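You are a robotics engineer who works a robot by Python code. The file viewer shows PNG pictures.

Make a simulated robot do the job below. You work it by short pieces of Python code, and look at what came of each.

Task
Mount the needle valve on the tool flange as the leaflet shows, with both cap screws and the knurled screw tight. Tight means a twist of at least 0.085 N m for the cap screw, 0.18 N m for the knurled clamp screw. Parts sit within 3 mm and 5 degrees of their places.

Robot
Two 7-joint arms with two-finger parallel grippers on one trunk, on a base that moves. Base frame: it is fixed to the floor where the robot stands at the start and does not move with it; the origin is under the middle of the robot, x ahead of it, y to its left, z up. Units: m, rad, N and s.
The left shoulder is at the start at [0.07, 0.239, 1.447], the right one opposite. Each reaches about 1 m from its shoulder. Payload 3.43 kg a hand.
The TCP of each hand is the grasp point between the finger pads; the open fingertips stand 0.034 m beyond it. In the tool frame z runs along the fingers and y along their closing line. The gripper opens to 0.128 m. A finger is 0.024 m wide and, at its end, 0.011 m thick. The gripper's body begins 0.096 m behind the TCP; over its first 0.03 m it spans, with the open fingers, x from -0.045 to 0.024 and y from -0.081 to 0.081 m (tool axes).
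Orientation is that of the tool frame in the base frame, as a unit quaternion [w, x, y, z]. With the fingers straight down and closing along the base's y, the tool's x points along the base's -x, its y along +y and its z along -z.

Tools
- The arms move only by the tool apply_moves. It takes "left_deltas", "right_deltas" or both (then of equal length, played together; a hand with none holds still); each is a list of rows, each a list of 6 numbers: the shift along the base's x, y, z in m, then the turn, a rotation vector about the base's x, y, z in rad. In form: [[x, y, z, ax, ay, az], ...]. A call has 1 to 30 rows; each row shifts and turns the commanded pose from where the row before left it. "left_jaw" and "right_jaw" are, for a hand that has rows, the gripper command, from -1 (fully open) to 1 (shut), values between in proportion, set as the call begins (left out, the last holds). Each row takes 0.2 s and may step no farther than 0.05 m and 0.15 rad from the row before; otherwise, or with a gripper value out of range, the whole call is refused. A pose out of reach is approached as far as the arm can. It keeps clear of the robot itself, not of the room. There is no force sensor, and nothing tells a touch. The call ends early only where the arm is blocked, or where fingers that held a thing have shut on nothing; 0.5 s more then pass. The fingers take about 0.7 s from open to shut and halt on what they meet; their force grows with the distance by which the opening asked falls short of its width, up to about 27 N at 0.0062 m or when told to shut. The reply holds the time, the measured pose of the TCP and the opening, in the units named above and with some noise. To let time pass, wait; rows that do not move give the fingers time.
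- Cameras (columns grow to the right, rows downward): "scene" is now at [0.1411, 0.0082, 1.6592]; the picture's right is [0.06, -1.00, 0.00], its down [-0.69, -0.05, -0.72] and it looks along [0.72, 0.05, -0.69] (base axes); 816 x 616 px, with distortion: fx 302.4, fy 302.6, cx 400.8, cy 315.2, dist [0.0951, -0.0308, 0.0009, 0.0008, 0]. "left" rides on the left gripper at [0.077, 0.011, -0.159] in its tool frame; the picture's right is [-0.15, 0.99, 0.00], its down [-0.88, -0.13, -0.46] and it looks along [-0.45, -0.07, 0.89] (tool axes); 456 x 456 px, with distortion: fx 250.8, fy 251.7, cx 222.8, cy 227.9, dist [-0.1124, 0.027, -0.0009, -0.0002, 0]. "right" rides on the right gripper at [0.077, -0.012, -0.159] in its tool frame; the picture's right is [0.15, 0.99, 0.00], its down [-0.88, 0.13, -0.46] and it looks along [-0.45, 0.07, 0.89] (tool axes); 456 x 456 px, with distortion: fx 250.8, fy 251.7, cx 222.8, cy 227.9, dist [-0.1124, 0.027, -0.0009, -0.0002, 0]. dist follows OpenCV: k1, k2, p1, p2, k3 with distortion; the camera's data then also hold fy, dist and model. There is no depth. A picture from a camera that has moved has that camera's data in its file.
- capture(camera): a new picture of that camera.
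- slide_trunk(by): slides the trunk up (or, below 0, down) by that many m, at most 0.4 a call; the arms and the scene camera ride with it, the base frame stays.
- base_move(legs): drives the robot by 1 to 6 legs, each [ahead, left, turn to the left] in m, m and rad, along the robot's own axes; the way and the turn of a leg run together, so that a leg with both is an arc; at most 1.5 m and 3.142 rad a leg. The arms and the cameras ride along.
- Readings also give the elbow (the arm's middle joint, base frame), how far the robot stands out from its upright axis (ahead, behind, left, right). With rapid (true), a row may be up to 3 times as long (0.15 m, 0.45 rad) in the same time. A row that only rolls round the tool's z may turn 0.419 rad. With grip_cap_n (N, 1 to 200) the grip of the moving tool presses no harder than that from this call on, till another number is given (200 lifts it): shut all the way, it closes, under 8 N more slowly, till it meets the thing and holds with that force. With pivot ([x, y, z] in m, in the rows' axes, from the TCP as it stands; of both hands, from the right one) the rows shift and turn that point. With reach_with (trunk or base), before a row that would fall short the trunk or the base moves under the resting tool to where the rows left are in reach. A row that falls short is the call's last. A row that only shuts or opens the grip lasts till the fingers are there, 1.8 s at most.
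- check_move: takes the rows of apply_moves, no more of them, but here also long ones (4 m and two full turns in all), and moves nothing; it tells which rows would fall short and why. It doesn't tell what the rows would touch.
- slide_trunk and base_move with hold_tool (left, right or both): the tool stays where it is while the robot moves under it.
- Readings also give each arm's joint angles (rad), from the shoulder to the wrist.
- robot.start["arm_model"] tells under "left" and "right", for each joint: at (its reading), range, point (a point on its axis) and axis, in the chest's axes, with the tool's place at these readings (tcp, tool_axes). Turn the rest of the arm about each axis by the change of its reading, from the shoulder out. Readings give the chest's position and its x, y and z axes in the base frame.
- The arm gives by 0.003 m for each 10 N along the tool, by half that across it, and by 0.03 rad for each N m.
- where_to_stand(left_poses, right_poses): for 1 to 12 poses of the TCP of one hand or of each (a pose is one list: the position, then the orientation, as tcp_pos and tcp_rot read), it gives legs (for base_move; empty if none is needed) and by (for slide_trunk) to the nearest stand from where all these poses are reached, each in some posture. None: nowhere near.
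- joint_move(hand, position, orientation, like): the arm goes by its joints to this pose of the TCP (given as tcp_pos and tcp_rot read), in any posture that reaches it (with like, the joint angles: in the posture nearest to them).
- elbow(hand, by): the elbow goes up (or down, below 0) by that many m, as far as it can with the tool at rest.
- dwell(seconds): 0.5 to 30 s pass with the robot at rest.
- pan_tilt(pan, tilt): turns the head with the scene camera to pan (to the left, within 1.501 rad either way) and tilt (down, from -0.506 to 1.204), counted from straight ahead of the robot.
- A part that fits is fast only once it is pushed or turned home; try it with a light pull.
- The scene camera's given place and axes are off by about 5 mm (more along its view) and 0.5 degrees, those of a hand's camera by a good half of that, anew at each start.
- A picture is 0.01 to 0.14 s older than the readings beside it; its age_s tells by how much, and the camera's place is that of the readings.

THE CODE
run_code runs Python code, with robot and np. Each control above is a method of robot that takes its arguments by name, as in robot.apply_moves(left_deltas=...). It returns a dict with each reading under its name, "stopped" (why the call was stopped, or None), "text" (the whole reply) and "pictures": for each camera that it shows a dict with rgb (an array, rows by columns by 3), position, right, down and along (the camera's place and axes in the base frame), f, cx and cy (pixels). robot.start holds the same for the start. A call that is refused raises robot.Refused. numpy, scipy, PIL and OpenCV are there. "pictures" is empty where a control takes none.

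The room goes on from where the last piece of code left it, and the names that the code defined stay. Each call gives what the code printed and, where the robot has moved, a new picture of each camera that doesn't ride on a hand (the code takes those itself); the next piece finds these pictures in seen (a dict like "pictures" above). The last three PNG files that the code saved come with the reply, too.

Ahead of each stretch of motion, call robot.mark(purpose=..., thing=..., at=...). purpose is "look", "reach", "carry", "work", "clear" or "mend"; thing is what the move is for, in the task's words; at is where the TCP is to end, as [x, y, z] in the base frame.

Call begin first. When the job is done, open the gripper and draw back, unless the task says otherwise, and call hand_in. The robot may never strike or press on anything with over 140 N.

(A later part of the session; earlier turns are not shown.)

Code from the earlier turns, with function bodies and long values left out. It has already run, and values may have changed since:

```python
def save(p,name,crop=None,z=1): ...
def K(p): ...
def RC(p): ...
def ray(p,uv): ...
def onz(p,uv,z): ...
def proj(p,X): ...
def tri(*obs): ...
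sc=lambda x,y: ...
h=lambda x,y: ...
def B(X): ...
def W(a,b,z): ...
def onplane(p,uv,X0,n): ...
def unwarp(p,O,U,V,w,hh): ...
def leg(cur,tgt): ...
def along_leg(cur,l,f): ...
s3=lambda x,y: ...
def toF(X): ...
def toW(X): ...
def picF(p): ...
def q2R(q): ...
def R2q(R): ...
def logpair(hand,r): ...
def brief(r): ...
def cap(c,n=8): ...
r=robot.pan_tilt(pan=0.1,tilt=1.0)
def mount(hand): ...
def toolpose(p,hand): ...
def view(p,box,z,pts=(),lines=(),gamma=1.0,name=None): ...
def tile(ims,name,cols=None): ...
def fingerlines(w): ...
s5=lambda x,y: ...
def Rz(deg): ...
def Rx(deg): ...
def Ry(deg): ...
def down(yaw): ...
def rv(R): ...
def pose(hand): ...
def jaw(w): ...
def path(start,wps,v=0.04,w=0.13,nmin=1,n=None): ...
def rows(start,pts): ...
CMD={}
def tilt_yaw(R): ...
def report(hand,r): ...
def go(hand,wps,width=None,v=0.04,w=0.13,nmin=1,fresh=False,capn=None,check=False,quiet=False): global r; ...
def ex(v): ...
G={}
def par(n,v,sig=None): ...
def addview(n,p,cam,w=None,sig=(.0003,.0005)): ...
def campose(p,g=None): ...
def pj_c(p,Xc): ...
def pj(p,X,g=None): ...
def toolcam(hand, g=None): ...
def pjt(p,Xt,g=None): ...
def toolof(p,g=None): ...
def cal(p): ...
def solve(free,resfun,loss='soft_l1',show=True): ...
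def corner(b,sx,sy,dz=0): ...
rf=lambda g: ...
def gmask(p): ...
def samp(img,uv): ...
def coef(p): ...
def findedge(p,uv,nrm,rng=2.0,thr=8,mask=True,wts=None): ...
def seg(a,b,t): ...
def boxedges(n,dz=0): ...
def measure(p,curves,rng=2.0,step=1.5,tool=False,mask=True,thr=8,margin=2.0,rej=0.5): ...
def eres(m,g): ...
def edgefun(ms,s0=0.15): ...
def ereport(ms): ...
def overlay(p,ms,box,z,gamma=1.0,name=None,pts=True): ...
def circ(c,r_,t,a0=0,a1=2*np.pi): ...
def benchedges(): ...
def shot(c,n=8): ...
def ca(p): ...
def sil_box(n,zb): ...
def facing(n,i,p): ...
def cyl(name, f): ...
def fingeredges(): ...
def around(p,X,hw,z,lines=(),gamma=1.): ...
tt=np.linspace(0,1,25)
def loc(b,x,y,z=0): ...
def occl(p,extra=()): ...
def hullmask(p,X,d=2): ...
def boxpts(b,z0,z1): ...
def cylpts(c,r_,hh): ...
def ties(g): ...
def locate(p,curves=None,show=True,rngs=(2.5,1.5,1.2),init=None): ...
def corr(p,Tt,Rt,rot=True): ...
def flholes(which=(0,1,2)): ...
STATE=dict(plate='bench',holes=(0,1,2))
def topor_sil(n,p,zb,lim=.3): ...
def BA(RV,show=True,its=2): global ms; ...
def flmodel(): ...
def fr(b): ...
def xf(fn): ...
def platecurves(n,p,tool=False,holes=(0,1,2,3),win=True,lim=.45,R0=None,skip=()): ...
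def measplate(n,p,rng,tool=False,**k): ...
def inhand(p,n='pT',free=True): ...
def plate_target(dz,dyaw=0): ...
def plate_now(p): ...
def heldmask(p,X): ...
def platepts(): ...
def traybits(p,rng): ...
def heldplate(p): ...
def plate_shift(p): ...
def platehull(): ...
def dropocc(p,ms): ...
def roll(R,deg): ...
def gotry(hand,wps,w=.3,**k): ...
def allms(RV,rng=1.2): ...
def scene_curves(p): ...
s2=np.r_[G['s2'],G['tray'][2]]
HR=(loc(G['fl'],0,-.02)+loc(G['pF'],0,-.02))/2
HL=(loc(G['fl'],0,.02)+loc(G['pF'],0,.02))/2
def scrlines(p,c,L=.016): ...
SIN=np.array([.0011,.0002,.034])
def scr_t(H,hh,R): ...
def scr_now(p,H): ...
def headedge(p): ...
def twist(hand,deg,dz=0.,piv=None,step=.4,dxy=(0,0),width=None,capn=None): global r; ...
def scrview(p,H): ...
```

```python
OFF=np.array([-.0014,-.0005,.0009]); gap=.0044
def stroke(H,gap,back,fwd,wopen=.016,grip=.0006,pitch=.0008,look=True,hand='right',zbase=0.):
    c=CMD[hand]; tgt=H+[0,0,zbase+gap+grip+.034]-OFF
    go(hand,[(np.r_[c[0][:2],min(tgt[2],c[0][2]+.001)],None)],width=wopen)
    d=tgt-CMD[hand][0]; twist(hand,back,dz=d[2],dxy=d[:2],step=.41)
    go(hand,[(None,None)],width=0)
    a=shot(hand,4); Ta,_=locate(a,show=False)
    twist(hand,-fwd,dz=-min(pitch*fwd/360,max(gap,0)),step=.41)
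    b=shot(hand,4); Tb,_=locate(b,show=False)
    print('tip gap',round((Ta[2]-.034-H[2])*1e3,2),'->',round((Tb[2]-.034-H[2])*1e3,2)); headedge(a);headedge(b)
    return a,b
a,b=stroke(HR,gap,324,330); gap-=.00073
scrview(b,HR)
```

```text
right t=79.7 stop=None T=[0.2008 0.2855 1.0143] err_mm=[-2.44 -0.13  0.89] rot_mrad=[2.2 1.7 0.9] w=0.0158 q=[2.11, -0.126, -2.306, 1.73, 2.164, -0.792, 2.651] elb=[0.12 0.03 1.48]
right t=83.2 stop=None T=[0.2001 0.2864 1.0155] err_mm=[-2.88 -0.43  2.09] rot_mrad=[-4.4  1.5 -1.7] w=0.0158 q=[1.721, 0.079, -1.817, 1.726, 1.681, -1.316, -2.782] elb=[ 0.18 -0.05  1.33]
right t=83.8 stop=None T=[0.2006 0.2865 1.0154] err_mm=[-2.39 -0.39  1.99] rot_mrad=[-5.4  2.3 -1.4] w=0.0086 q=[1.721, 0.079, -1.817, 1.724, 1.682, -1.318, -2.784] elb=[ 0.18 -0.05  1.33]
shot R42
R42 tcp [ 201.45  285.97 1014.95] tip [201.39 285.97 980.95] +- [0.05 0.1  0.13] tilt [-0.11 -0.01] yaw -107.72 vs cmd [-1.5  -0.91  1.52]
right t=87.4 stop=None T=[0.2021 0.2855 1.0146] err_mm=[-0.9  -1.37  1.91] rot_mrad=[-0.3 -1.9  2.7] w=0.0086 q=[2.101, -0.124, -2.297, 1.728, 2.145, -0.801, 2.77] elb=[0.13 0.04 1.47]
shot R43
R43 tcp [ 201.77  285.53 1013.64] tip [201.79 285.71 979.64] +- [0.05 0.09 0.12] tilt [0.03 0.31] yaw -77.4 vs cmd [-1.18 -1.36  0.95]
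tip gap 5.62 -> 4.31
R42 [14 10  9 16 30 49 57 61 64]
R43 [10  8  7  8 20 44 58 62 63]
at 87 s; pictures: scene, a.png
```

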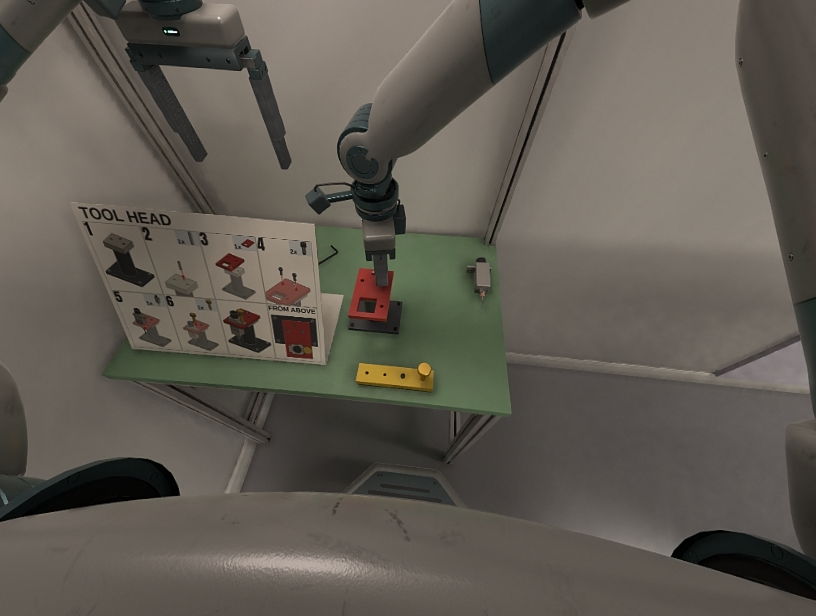

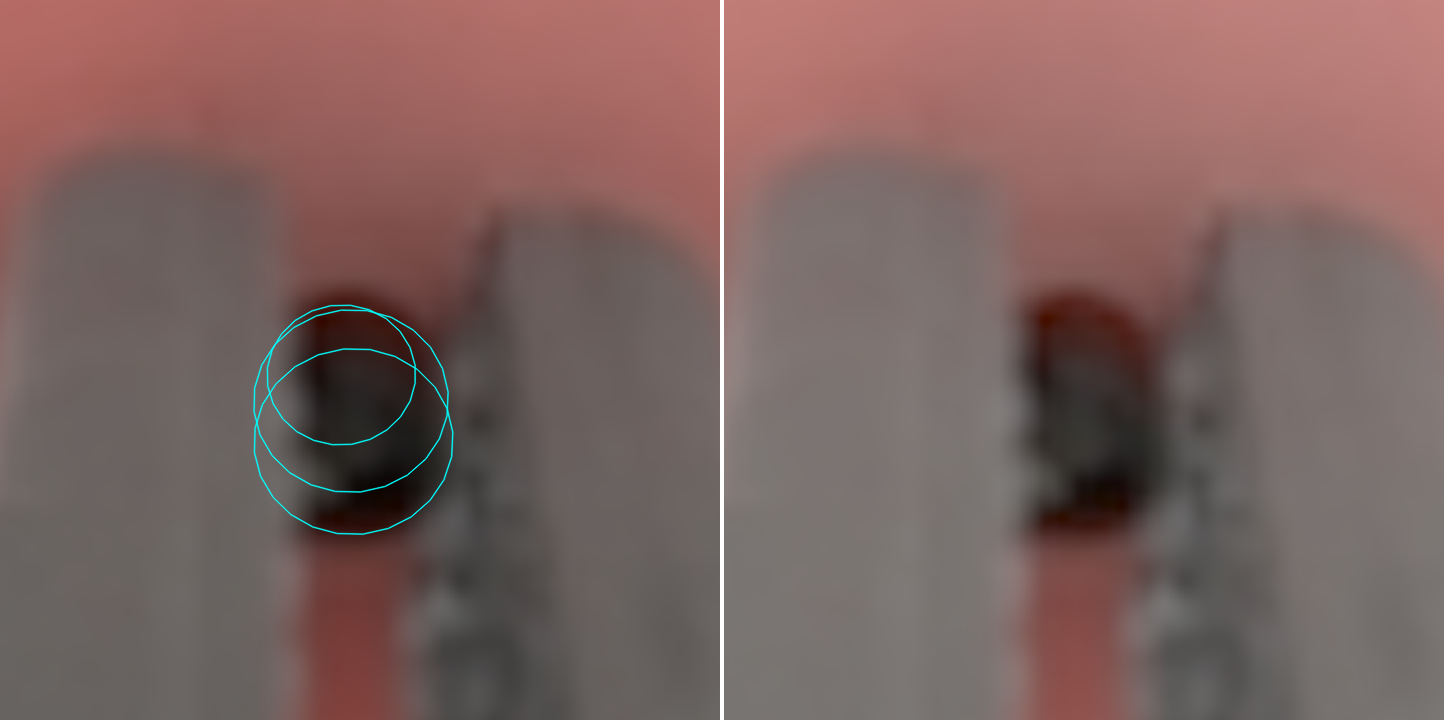

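```python
def headz(p,H,z0,r0=.0045):
    par('hz',[0,0,z0],[.0003,.0003,.005]); f=lambda g:(H+g['hz']+[0,0,.005],r0,.005)
    def arc(g,t,p):
        c,r_,hh=f(g); a=np.arctan2(*(c-p['position'])[1::-1]); w_=1.7 if p['w']>.013 else .6; return circ(c,r_,t,a-w_,a+w_)
    for rng in(1.8,1.2):
        ms=measure(p,[('hd',arc)],rng=rng,margin=.2,step=.7,mask=False,rej=0,thr=4)
        if not ms: print('no head edge'); return
        ef=edgefun(ms); d=(H-p['position'])[:2]; d/=np.linalg.norm(d)
        solve(['hz'],lambda g:np.r_[ef(g),g['hz'][:2]@d/1e-5],show=False)
    print(p['name'],'head gap',np.round(G['hz']*1e3,2),round(eres(ms[0],G).std(),2)); return G['hz'][2]
for p,z in((R38,.0064),(R39,.0047),(R41,.0044),(R42,.0044),(R43,.0037)): headz(p,HR,z)
def stroke(H,gap,back,fwd,wopen=.016,grip=.0003,pitch=.0008,hand='right',zbase=0.):
    c=CMD[hand]; tgt=H+[0,0,zbase+gap+grip+.034]-OFF
    go(hand,[(np.r_[c[0][:2],min(tgt[2],c[0][2]+.001)],None)],width=wopen)
    d=tgt-CMD[hand][0]; twist(hand,back,dz=d[2],dxy=d[:2],step=.41)
    a0=shot(hand,4); locate(a0,show=False); headz(a0,H,gap)
    go(hand,[(None,None)],width=0)
    a=shot(hand,4); Ta,_=locate(a,show=False)
    twist(hand,-fwd,dz=-min(pitch*fwd/360,max(gap,0)),step=.41)
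    b=shot(hand,4); Tb,_=locate(b,show=False)
    print('tip gap',round((Ta[2]-.034-H[2])*1e3,2),'->',round((Tb[2]-.034-H[2])*1e3,2)); headz(b,H,gap-.0007)
    return a0,b
for i in range(2):
    a,b=stroke(HR,gap,330,330); gap-=.00073
tile([view(p,(210,180,250,220),18,gamma=.5) for p in(a,b)],'a.png')
```

```text
R38 head gap [-0.16  0.04  4.65] 0.06
R39 head gap [-0.04 -0.01  4.87] 0.09
R41 head gap [-0.04 -0.02  5.51] 0.14
R42 head gap [ 0.76 -0.12  4.43] 0.26
R43 head gap [-0.15 -0.06  4.89] 0.19
right t=88.3 stop=None T=[0.2006 0.2861 1.013 ] err_mm=[-2.33 -0.82  0.6 ] rot_mrad=[-1.2 -2.8  0.7] w=0.0163 q=[2.1, -0.124, -2.299, 1.726, 2.147, -0.803, 2.77] elb=[0.13 0.04 1.47]
right t=91.8 stop=None T=[0.2021 0.2864 1.0134] err_mm=[-0.8  -0.48  1.02] rot_mrad=[-6.6  3.4 -0. ] w=0.0163 q=[1.717, 0.077, -1.817, 1.721, 1.681, -1.318, -2.786] elb=[ 0.18 -0.05  1.33]
shot R44
R44 tcp [ 201.57  286.03 1013.48] tip [201.51 285.99 979.48] +- [0.05 0.1  0.13] tilt [-0.11 -0.07] yaw -107.89 vs cmd [-1.37 -0.85  1.08]
R44 head gap [-0.26  0.05  1.37] 0.39
right t=92.4 stop=None T=[0.2018 0.2851 1.0139] err_mm=[-1.16 -1.74  1.49] rot_mrad=[1.6 4.2 0.3] w=0.0088 q=[1.714, 0.082, -1.815, 1.723, 1.679, -1.312, -2.789] elb=[ 0.18 -0.05  1.33]
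shot R45
R45 tcp [ 201.64  286.08 1013.43] tip [201.51 286.29 979.44] +- [0.05 0.09 0.12] tilt [-0.23  0.34] yaw -107.65 vs cmd [-1.31 -0.8   1.04]
right t=96.0 stop=None T=[0.201  0.2858 1.0122] err_mm=[-1.92 -1.07  0.54] rot_mrad=[ 0.8 -4.7 -2.4] w=0.0087 q=[2.086, -0.113, -2.281, 1.73, 2.114, -0.815, 2.796] elb=[0.13 0.03 1.47]
shot R46
R46 tcp [ 201.5   286.04 1012.16] tip [201.59 286.26 978.16] +- [0.05 0.08 0.12] tilt [0.15 0.38] yaw -77.57 vs cmd [-1.45 -0.84  0.49]
tip gap 4.11 -> 2.83
R46 head gap [0.2  0.08 3.69] 0.35
right t=96.8 stop=None T=[0.2008 0.2873 1.0119] err_mm=[-2.19  0.45  0.21] rot_mrad=[-1.6 -3.5 -4. ] w=0.0157 q=[2.086, -0.115, -2.281, 1.73, 2.115, -0.817, 2.798] elb=[0.13 0.03 1.47]
right t=100.3 stop=None T=[0.202  0.2859 1.0117] err_mm=[-0.99 -0.99  0.01] rot_mrad=[-4.3  2.2  1.9] w=0.0157 q=[1.712, 0.08, -1.812, 1.724, 1.674, -1.321, -2.786] elb=[ 0.17 -0.04  1.33]
shot R47
R47 tcp [ 201.51  285.4  1011.99] tip [201.47 285.38 977.99] +- [0.05 0.09 0.12] tilt [-0.07 -0.02] yaw -107.7 vs cmd [-1.44 -1.49  0.32]
R47 head gap [ 0.06 -0.01  3.25] 0.26
right t=100.9 stop=None T=[0.2009 0.285  1.0126] err_mm=[-2.09 -1.9   0.97] rot_mrad=[1.6 2.1 3.2] w=0.0089 q=[1.71, 0.086, -1.81, 1.726, 1.674, -1.318, -2.787] elb=[ 0.18 -0.05  1.33]
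shot R48
R48 tcp [ 201.38  285.21 1012.07] tip [201.27 285.44 978.07] +- [0.05 0.09 0.12] tilt [-0.19  0.38] yaw -107.57 vs cmd [-1.57 -1.67  0.4 ]
right t=104.5 stop=None T=[0.2024 0.2857 1.0106] err_mm=[-0.59 -1.22 -0.37] rot_mrad=[-1.3 -2.1  2.1] w=0.0088 q=[2.07, -0.103, -2.265, 1.728, 2.091, -0.834, 2.805] elb=[0.13 0.03 1.46]
shot R49
R49 tcp [ 201.89  285.05 1010.78] tip [201.88 285.24 976.78] +- [0.05 0.08 0.11] tilt [-0.01  0.31] yaw -77.46 vs cmd [-1.05 -1.83 -0.16]
tip gap 2.74 -> 1.45
R49 head gap [-0.15 -0.06  3.3 ] 0.13
at 105 s; pictures: scene, a.png
```

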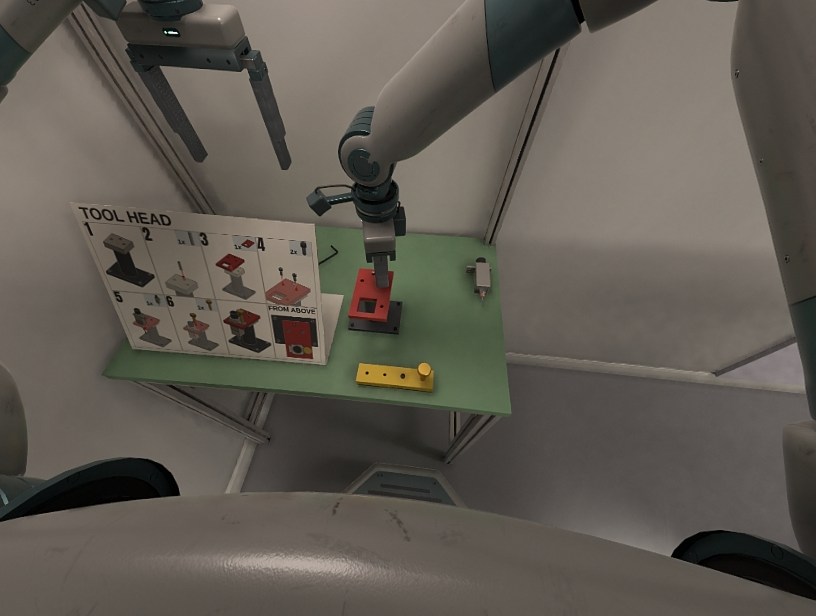

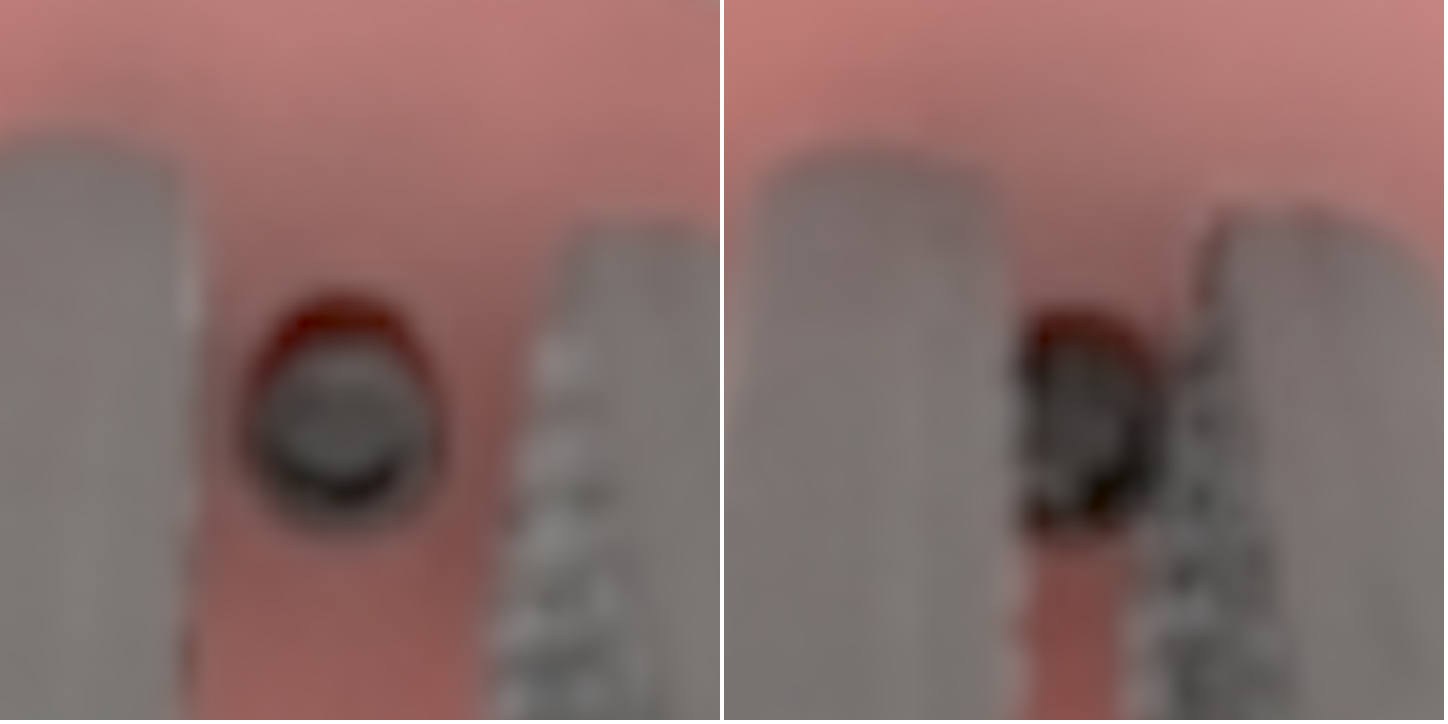

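```python
OFF=np.array([-.0014,-.0013,0.0])
a,b=stroke(HR,gap,330,330,grip=.0001); gap-=.00073
tile([view(p,(217,188,243,216),18,gamma=.5) for p in(R44,R47,a,R43,R46,R49,b)],'a.png',4)
```

```text
right t=105.3 stop=None T=[0.2009 0.2869 1.011 ] err_mm=[-2.04  0.03 -0.6 ] rot_mrad=[-1.7 -0.2  2.3] w=0.0153 q=[2.068, -0.105, -2.265, 1.726, 2.093, -0.836, 2.806] elb=[0.13 0.03 1.46]
right t=108.9 stop=None T=[0.2017 0.2871 1.0121] err_mm=[-1.26 -0.57  0.46] rot_mrad=[-5.8  0.7  5.6] w=0.0153 q=[1.703, 0.077, -1.805, 1.721, 1.665, -1.332, -2.786] elb=[ 0.18 -0.04  1.33]
shot R50
R50 tcp [ 201.66  287.22 1012.28] tip [201.67 287.16 978.28] +- [0.05 0.08 0.12] tilt [ 0.01 -0.1 ] yaw -107.59 vs cmd [-1.28 -0.46  0.64]
R50 head gap [-0.07  0.01  1.27] 0.41
right t=109.5 stop=None T=[0.203  0.2864 1.0119] err_mm=[ 0.06 -1.29  0.31] rot_mrad=[1.6 1.5 4.1] w=0.0088 q=[1.7, 0.082, -1.801, 1.723, 1.665, -1.326, -2.787] elb=[ 0.18 -0.05  1.33]
shot R51
R51 tcp [ 201.78  286.48 1011.93] tip [201.69 286.72 977.93] +- [0.05 0.1  0.13] tilt [-0.14  0.4 ] yaw -107.51 vs cmd [-1.17 -1.2   0.29]
right t=113.1 stop=None T=[0.2013 0.2866 1.012 ] err_mm=[-1.66 -1.07  1.06] rot_mrad=[-5.1 -1.1 -1.7] w=0.0088 q=[2.047, -0.091, -2.238, 1.721, 2.059, -0.867, 2.826] elb=[0.14 0.02 1.45]
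shot R52
R52 tcp [ 201.65  286.25 1010.41] tip [201.61 286.32 976.41] +- [0.05 0.08 0.11] tilt [-0.07  0.12] yaw -77.46 vs cmd [-1.29 -1.44 -0.5 ]
tip gap 2.6 -> 1.08
R52 head gap [-0.03 -0.01  1.37] 0.48
at 113 s; pictures: scene, a.png
```

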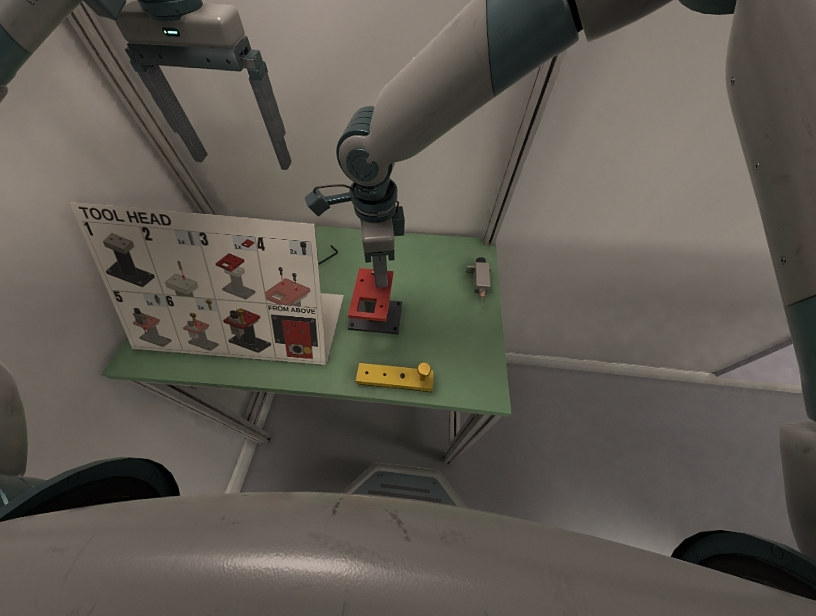

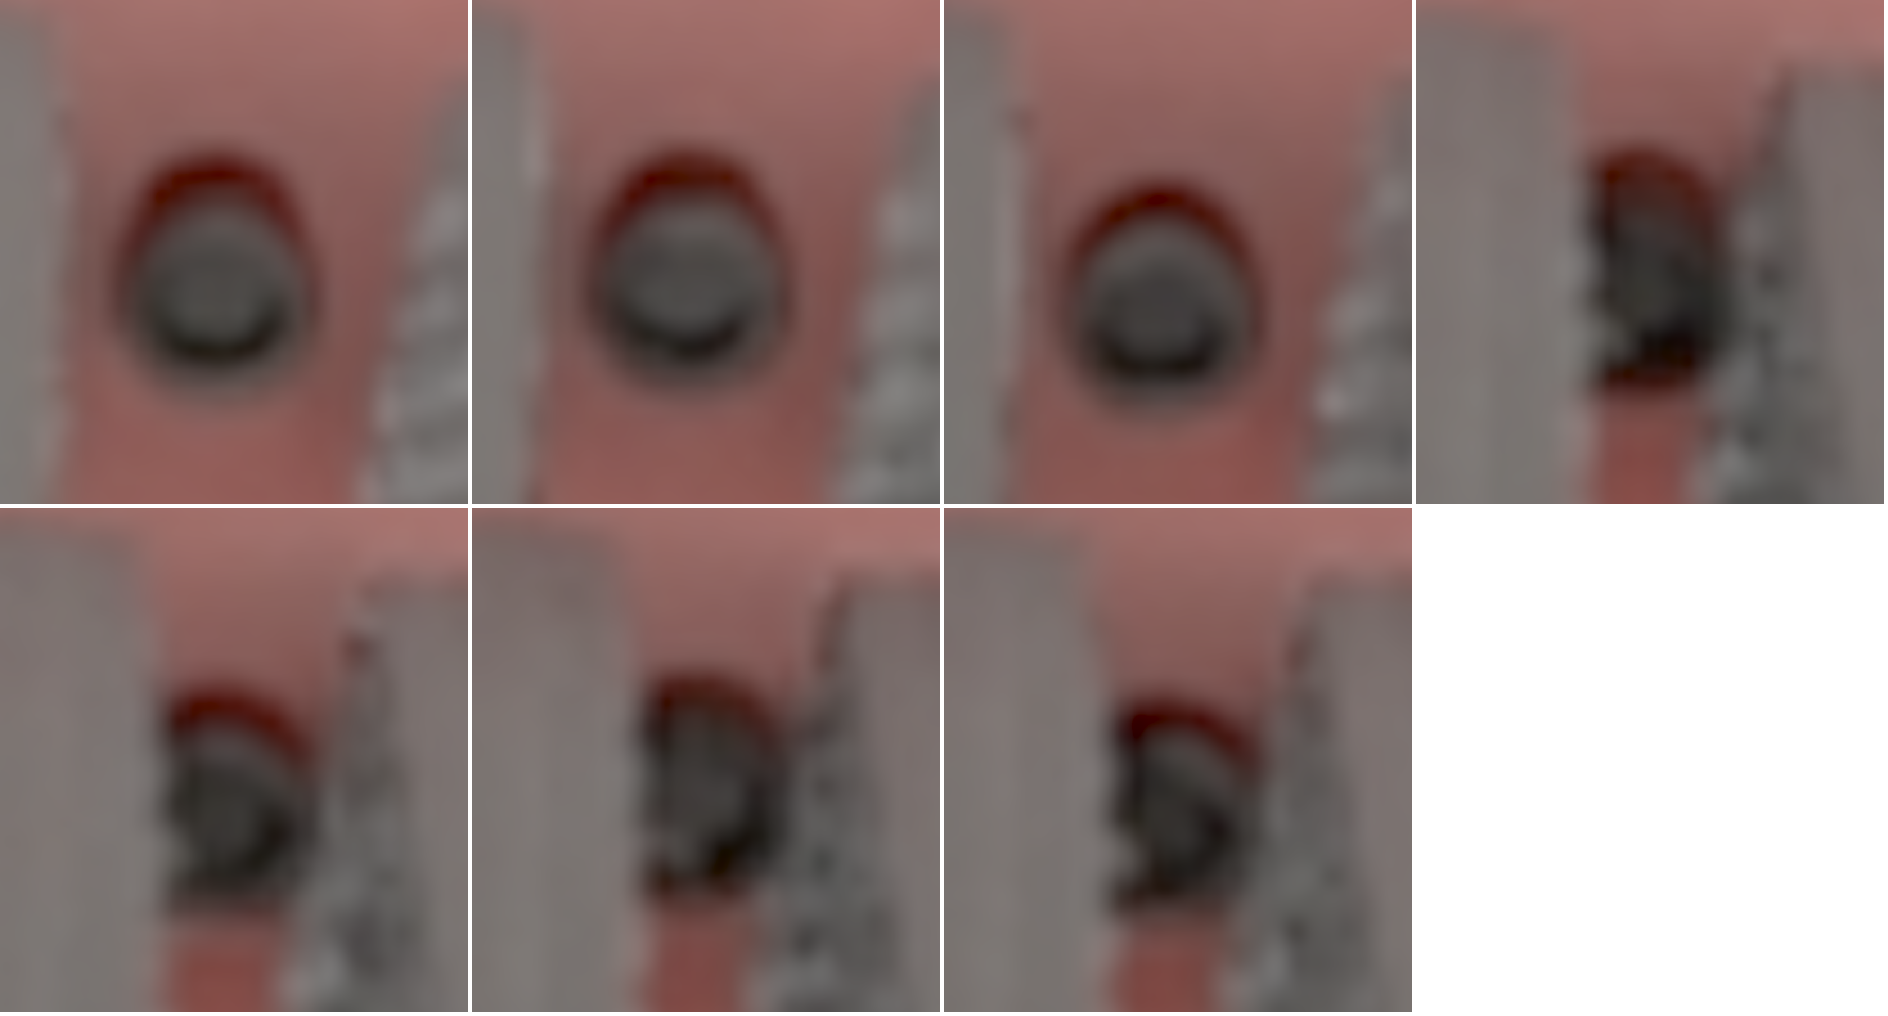

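```python
ims=[]
a,b=stroke(HR,gap,330,330,grip=.0006); gap-=.00073; ims+=[a,b]
a,b=stroke(HR,gap,330,330,grip=.0010); gap-=.00073; ims+=[a,b]
print(gap); ereport(b['ms'])
tile([view(p,(217,188,243,216),18,gamma=.5) for p in ims],'a.png',4)
```

```text
right t=113.9 stop=None T=[0.2023 0.2877 1.0103] err_mm=[-0.64  0.01 -1.13] rot_mrad=[-1.1  2.6  1.3] w=0.0157 q=[2.044, -0.089, -2.236, 1.719, 2.059, -0.867, 2.822] elb=[0.14 0.02 1.45]
right t=117.4 stop=None T=[0.2016 0.2866 1.0102] err_mm=[-1.33 -1.11 -1.25] rot_mrad=[ 2.1 -0.2  0.2] w=0.0157 q=[1.7, 0.084, -1.801, 1.723, 1.662, -1.328, -2.787] elb=[ 0.18 -0.05  1.33]
shot R53
R53 tcp [ 202.63  287.31 1010.79] tip [202.63 287.4  976.79] +- [0.05 0.09 0.13] tilt [0.   0.16] yaw -107.75 vs cmd [-0.32 -0.37 -0.62]
R53 head gap [ 0.14 -0.02  0.12] 0.38
right t=118.0 stop=None T=[0.2008 0.2865 1.01  ] err_mm=[-2.18 -1.17 -1.42] rot_mrad=[2.  1.2 2.7] w=0.0091 q=[1.7, 0.082, -1.801, 1.723, 1.662, -1.328, -2.786] elb=[ 0.18 -0.04  1.32]
shot R54
R54 tcp [ 201.84  287.25 1010.43] tip [201.82 287.4  976.43] +- [0.05 0.1  0.13] tilt [-0.04  0.24] yaw -107.53 vs cmd [-1.11 -0.43 -0.97]
right t=121.6 stop=None T=[0.2005 0.2873 1.0102] err_mm=[-2.43 -0.4  -0.49] rot_mrad=[-0.4  0.9  1.2] w=0.0092 q=[2.037, -0.082, -2.225, 1.721, 2.044, -0.878, 2.833] elb=[0.14 0.02 1.45]
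shot R55
R55 tcp [ 201.38  286.38 1009.91] tip [201.34 286.61 975.92] +- [0.07 0.09 0.13] tilt [-0.06  0.39] yaw -77.27 vs cmd [-1.57 -1.31 -0.76]
tip gap 1.11 -> 0.59
R55 head gap [0.08 0.03 1.79] 0.19
right t=122.2 stop=None T=[0.2003 0.2876 1.0097] err_mm=[-2.66 -0.08 -1.42] rot_mrad=[-1.8  2.2 -6.9] w=0.0156 q=[2.037, -0.084, -2.225, 1.721, 2.047, -0.88, 2.838] elb=[0.14 0.02 1.45]
right t=125.8 stop=None T=[0.2005 0.2873 1.0099] err_mm=[-2.49 -0.35 -1.17] rot_mrad=[0.2 0.7 2.3] w=0.0159 q=[1.693, 0.08, -1.803, 1.721, 1.655, -1.328, -2.782] elb=[ 0.18 -0.04  1.33]
shot R56
R56 tcp [ 201.45  286.91 1010.11] tip [201.47 287.18 976.11] +- [0.06 0.09 0.13] tilt [0.03 0.45] yaw -107.69 vs cmd [-1.5  -0.77 -0.97]
R56 head gap [-0.14  0.02  0.04] 0.45
right t=126.8 stop=None T=[0.2024 0.2878 1.0104] err_mm=[-0.54  0.16 -0.68] rot_mrad=[-0.9  1.1  3.7] w=0.0085 q=[1.693, 0.079, -1.801, 1.719, 1.656, -1.33, -2.786] elb=[ 0.18 -0.04  1.33]
shot R57
R57 tcp [ 201.93  286.68 1010.18] tip [201.87 286.91 976.18] +- [0.05 0.09 0.13] tilt [-0.1  0.4] yaw -107.53 vs cmd [-1.02 -1.   -0.9 ]
right t=130.4 stop=None T=[0.2012 0.2873 1.0108] err_mm=[-1.74 -0.38  0.47] rot_mrad=[-2.   3.3 -2.8] w=0.0089 q=[2.019, -0.073, -2.206, 1.717, 2.023, -0.901, 2.847] elb=[0.14 0.01 1.45]
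shot R58
R58 tcp [ 201.48  286.23 1009.68] tip [201.35 286.49 975.68] +- [0.06 0.08 0.12] tilt [-0.22  0.44] yaw -77.53 vs cmd [-1.47 -1.45 -0.67]
tip gap 0.85 -> 0.35
R58 head gap [0.05 0.02 2.33] 0.33
2.0000000000001137e-05

R58: tray_f(64) -0.01/0.09  tray_b(78) +0.10/0.10  tray_r(6) -0.08/0.10  bp_fs(16) +0.62/0.12  bp_ls(33) -1.00/0.09  bp_bs(14) +0.15/0.13  bf(85) +0.02/0.18  lf_r(93) +0.06/0.13  lf_b(40) +0.04/0.10  pF_of(60) +0.24/0.19  pF_ob(31) +0.01/0.17  pF_or(45) +0.07/0.11  pF_wl(21) +0.31/0.13  pF_wb(12) +0.67/0.29  s2T(10) +0.13/0.04  s2B(10) +0.10/0.09
at 130 s; pictures: scene, a.png
```

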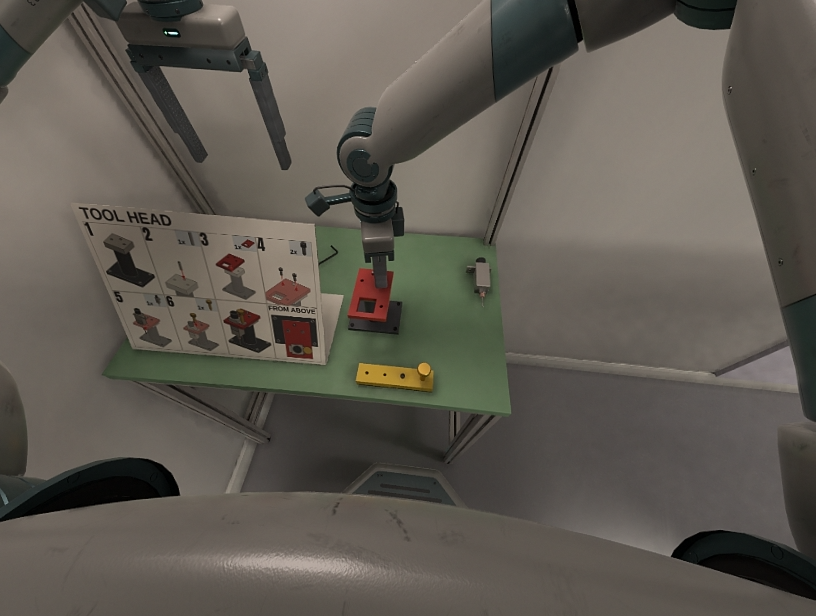

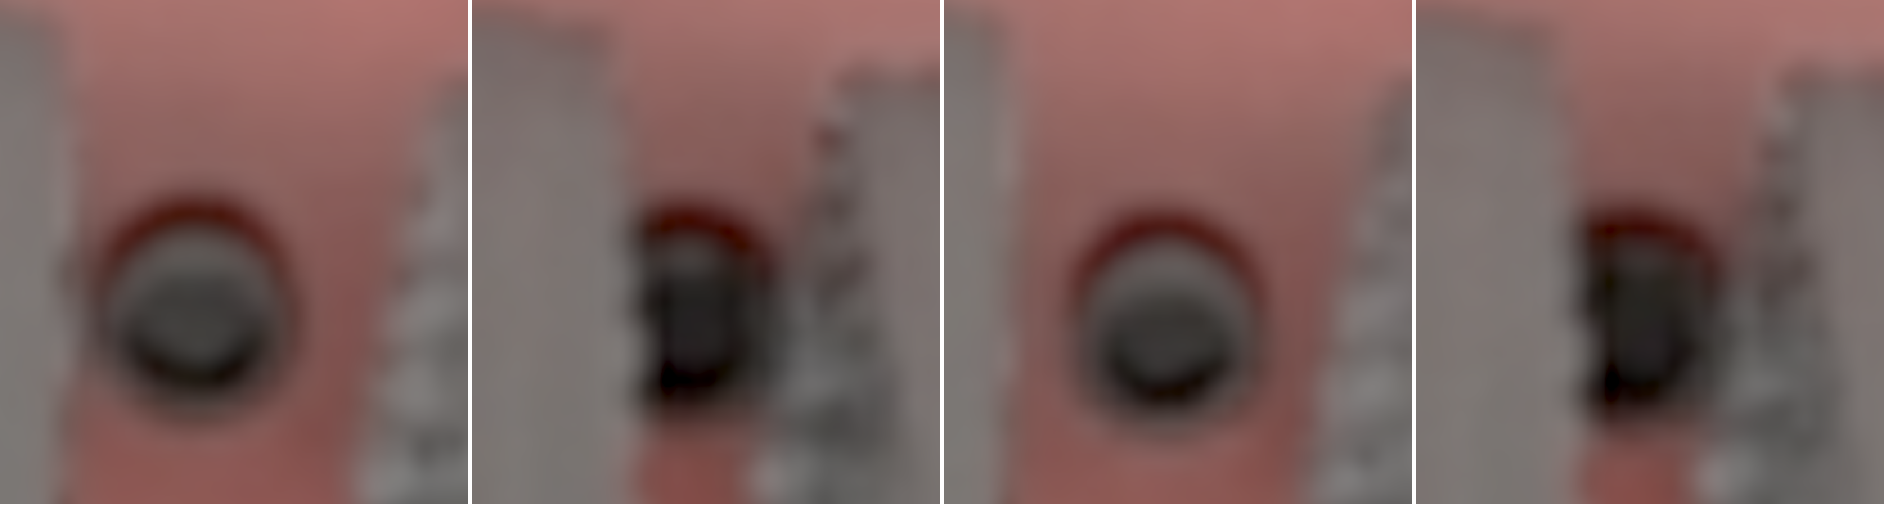

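```python
robot.mark(purpose="clear",thing="cap screw",at=list(toW(HR+[0,0,.06])))
go('right',[(None,None)],width=.022); shot('right',16); locate(R59,show=False); headz(R59,HR,0)
robot.mark(purpose="reach",thing="second cap screw",at=list(toW(s2+[0,0,.035])))
c=CMD['right']
go('right',[(c[0]+[0,0,.02],roll(c[1],8)),([.06,.232,1.025],down(60)),(s2+[.002,.001,.05],down(90.3))]); shot('right'); locate(R60,show=False)
go('right',[corr(R60,s2+[0,0,.0358],down(90.3))],v=.008); shot('right'); T,Rm=locate(R61,show=False); print(Rm.T@(s2-T))
tile([view(R59,(210,180,250,220),18,gamma=.5),view(R61,(210,180,250,220),18,gamma=.6,lines=[pj(R61,circ(s2,.0045,tt)),pj(R61,circ(s2+[0,0,.005],.0045,tt))])],'a.png')
```

```text
right t=131.0 stop=None T=[0.2007 0.2872 1.0102] err_mm=[-2.28 -0.45 -0.13] rot_mrad=[-4.6  2.2  1. ] w=0.0213 q=[2.019, -0.073, -2.206, 1.719, 2.021, -0.902, 2.847] elb=[0.14 0.01 1.45]
shot R59
R59 tcp [ 200.09  286.74 1009.8 ] tip [199.95 286.9  975.8 ] +- [0.06 0.09 0.12] tilt [-0.23  0.26] yaw -77.71 vs cmd [-2.86 -0.94 -0.54]
R59 head gap [0.24 0.09 1.71] 0.4
right t=136.4 stop=None T=[0.0478 0.2253 0.9107] err_mm=[-1.58 -0.61 -0.08] rot_mrad=[2.8 5.  2.1] w=0.0219 q=[1.777, 0.005, -2.18, 2.19, 1.375, -0.956, 0.609] elb=[ 0.18 -0.02  1.35]
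shot R60
R60 tcp [ 48.28 224.23 910.36] tip [ 48.09 224.26 876.36] +- [0.05 0.11 0.2 ] tilt [-0.31  0.05] yaw 90.4 vs cmd [-1.13 -1.7  -0.44]
right t=137.5 stop=None T=[0.0484 0.2267 0.8965] err_mm=[-0.18  0.11 -0.49] rot_mrad=[ 4.1  2.5 -0.1] w=0.0219 q=[1.749, -0.005, -2.197, 2.176, 1.335, -0.958, 0.628] elb=[ 0.17 -0.02  1.33]
shot R61
R61 tcp [ 48.49 225.14 896.71] tip [ 48.57 225.16 862.71] +- [0.04 0.12 0.2 ] tilt [0.14 0.04] yaw 90.34 vs cmd [-0.05 -1.5  -0.31]
[0.0002 0.0012 0.0359]
at 137 s; pictures: scene, a.png
```

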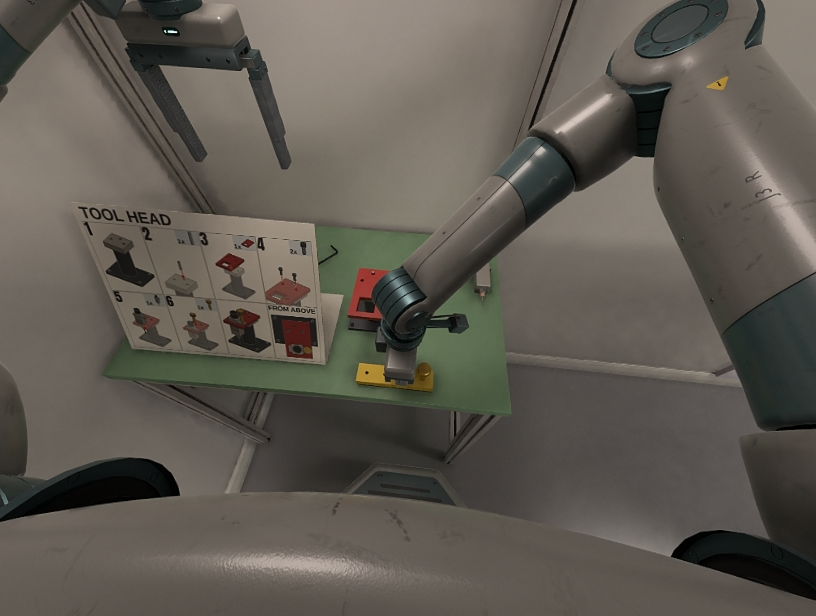

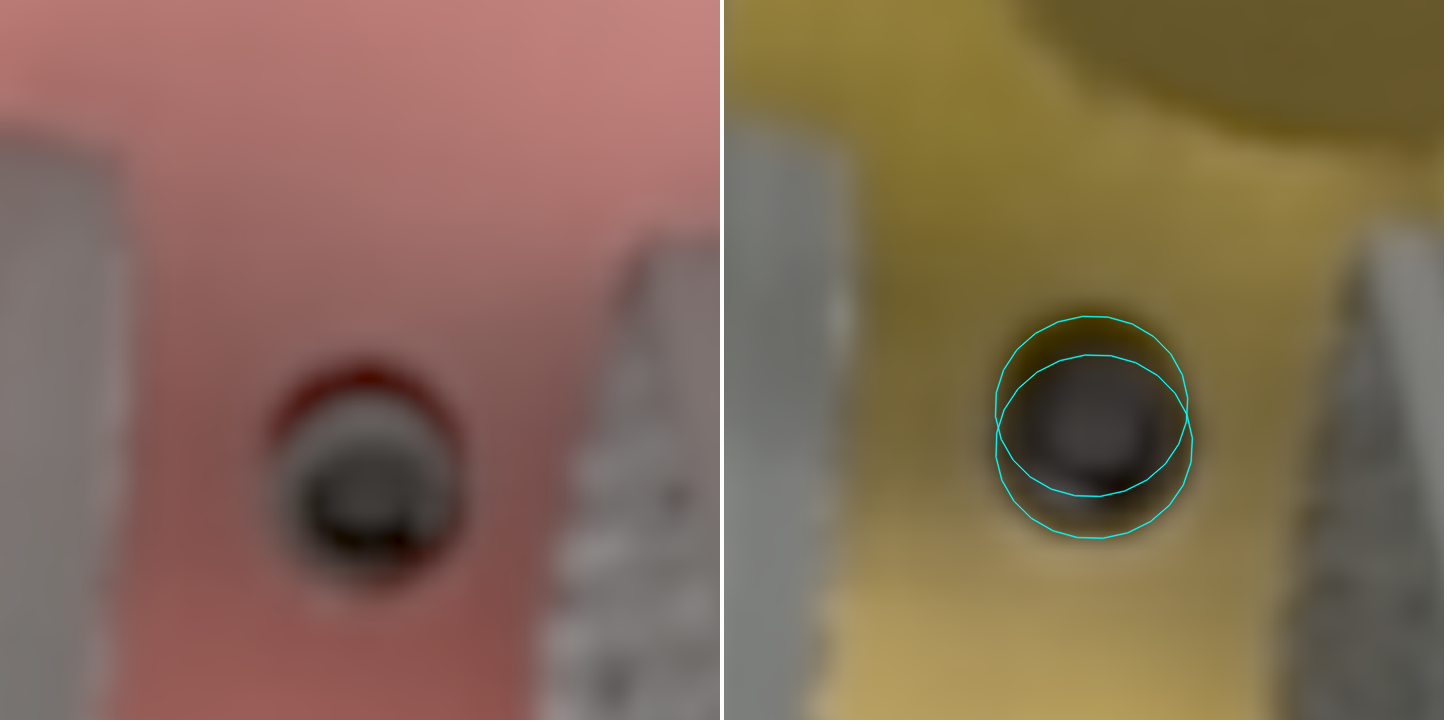

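```python
go('right',[corr(R61,s2+[0,-.0002,.0346],down(90.3),rot=False)],v=.012); shot('right'); T,Rm=locate(R62,show=False); print(Rm.T@(s2-T))
go('right',[(None,None)],width=0); STATE['s2']=False; shot('right'); T,Rm=locate(R63,show=False); SIN=Rm.T@(s2-T); print(SIN)
zk=G['bench'][2]+.002
kp=[onz(cal(R40),h(*uv),zk) for uv in((812,113),(825,262),(873,245))]; print(np.array(kp))
kp2=[onz(cal(L7),h(*uv),zk) for uv in((447,348),(404,416),(428,429))]; print(np.array(kp2))
kp3=[onz(cal(R10),h(*uv),zk) for uv in((289,540),(202,466),(179,489))]; print(np.array(kp3))
print(np.linalg.norm(kp[0]-kp[1]),np.linalg.norm(kp[2]-kp[1]))
tile([view(R63,(210,180,250,220),16,gamma=.6,lines=scrlines(R63,SIN)[:2]),view(R40,(385,48,450,140),7)],'a.png')
```

```text
right t=137.9 stop=None T=[0.0477 0.2255 0.8955] err_mm=[ 0.26 -0.75 -0.25] rot_mrad=[3.6 0.2 0.7] w=0.0218 q=[1.745, -0.005, -2.201, 2.182, 1.326, -0.958, 0.635] elb=[ 0.18 -0.02  1.33]
shot R62
R62 tcp [ 47.79 224.67 895.55] tip [ 47.91 224.7  861.55] +- [0.04 0.12 0.19] tilt [0.2  0.05] yaw 90.38 vs cmd [ 0.33 -1.56 -0.15]
[-0.0002  0.0005  0.0348]
right t=138.5 stop=None T=[0.0464 0.2238 0.8947] err_mm=[-1.09 -2.39 -0.98] rot_mrad=[1.5 4.5 2.2] w=0.0088 q=[1.745, -0.003, -2.201, 2.18, 1.332, -0.958, 0.632] elb=[ 0.18 -0.02  1.33]
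shot R63
R63 tcp [ 47.76 224.01 895.27] tip [ 47.67 223.93 861.27] +- [0.06 0.26 0.26] tilt [-0.15 -0.12] yaw 90.38 vs cmd [ 0.3  -2.22 -0.43]
[-0.001   0.0002  0.0345]
[[0.3299 0.5039 0.8423]
 [0.3985 0.4444 0.8423]
 [0.4209 0.4697 0.8423]]
[[0.3288 0.5032 0.8423]
 [0.3988 0.4443 0.8423]
 [0.4183 0.4686 0.8423]]
[[0.3279 0.5041 0.8423]
 [0.3992 0.4435 0.8423]
 [0.4203 0.4687 0.8423]]
0.09080769332430144 0.03378815138305751
at 139 s; pictures: scene, a.png
```

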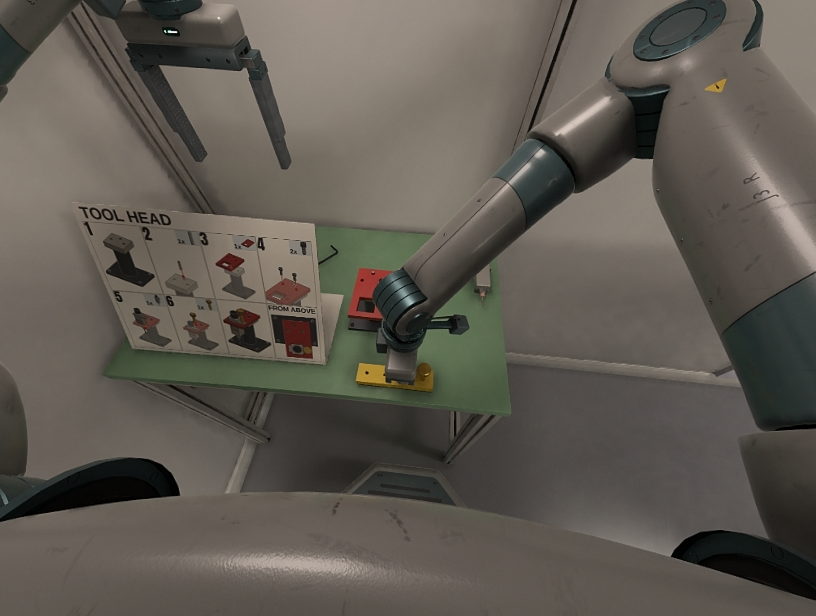

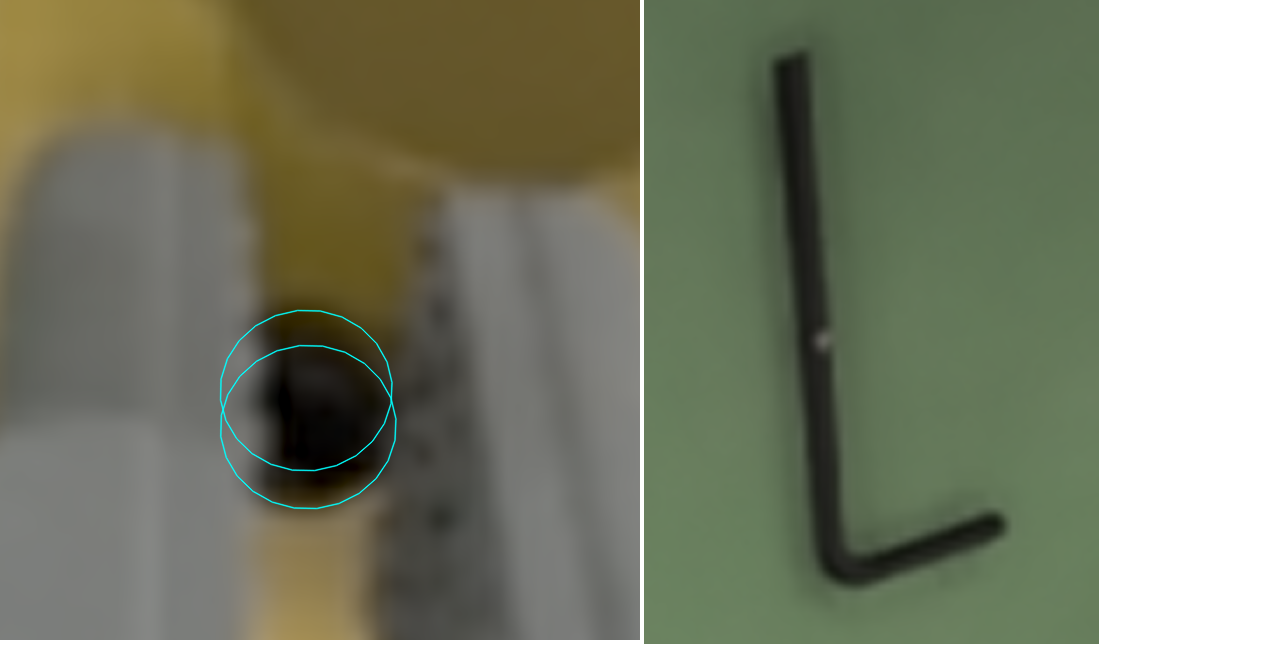

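```python
SIN=np.array([-.0005,.0002,.0345])
def go2(wl,wr,widthl=None,widthr=None,v=.04,w=.13):
    global r
    st={hd:(CMD[hd] if hd in CMD else pose(hd)) for hd in('left','right')}; wp=dict(left=wl,right=wr)
    n=max(len(path(st[hd],wp[hd],v,w)) for hd in st); pts={hd:path(st[hd],wp[hd],v,w,n=n) for hd in st}; rr={hd:rows(st[hd],pts[hd]) for hd in st}
    for i in range(0,n,30):
        kw={hd+'_deltas':rr[hd][i:i+30] for hd in st}
        if widthl is not None: kw['left_jaw']=jaw(widthl)
        if widthr is not None: kw['right_jaw']=jaw(widthr)
        r=robot.apply_moves(**kw)
        if r['stopped']: print(r['text']); break
    for hd in st:
        CMD[hd]=pts[hd][-1]; report(hd,r)
        if r['stopped']: CMD.pop(hd)
robot.mark(purpose="carry",thing="second cap screw",at=list(toW(HL+[0,0,.04])))
c=CMD['right']
go2([([.345,.52,1.19],down(-41))],[(c[0]+[0,0,.03],None),([.052,.232,.975],roll(c[1],20)),([.065,.245,1.025],roll(c[1],60)),([.09,.26,1.043],roll(c[1],85)),(HL+[.001,.002,.058],roll(c[1],158))],widthl=.03,v=.03,w=.14)
shot('right'); locate(R64); scr_now(R64,HL); shot('left'); print(r['stands out'])
scrview(R64,HL); save(R64,'b.png',z=2); save(L8,'c.png',z=2)
```

```text
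left t=143.3 stop=None T=[0.3349 0.52   1.1935] err_mm=[-10.05   0.02   3.48] rot_mrad=[ -3.1   0.2 106.3] w=0.0295 q=[1.607, 0.754, -1.199, 1.508, -1.569, 1.963, -2.993] elb=[0.08 0.71 1.31]
right t=143.3 stop=None T=[0.1835 0.318  1.0324] err_mm=[-18.92 -10.41  -0.91] rot_mrad=[   6.5   -2.4 -193.7] w=0.0088 q=[1.812, -0.007, -1.871, 1.714, 1.766, -1.241, -2.48] elb=[ 0.17 -0.01  1.37]
shot R64

R64: tray_f(44) +0.06/0.06  bp_fs(19) +0.36/0.14  bp_bs(21) +0.44/0.13  bf(78) -0.08/0.19  lf_r(81) +0.03/0.07  lf_b(63) +0.09/0.07  pF_of(32) -0.09/0.10  pF_ol(78) +0.07/0.35  pF_ob(47) -0.00/0.21  pF_or(12) +0.14/0.06  pF_wl(16) +0.15/0.14  
v [-0.48  1.57  0.75  0.21 -0.25 -2.88]
R64 tcp [ 182.28  316.81 1032.27] tip [182.52 316.98 998.27] +- [0.07 0.1  0.16] tilt [0.42 0.29] yaw -122.79 vs cmd [-20.14 -11.58  -1.06]
head off [-19.    -9.93  22.44]
shot L8
[0.714, 0.299, 0.596, 0.303]
at 143 s; pictures: scene, a.png, b.png, c.png
```

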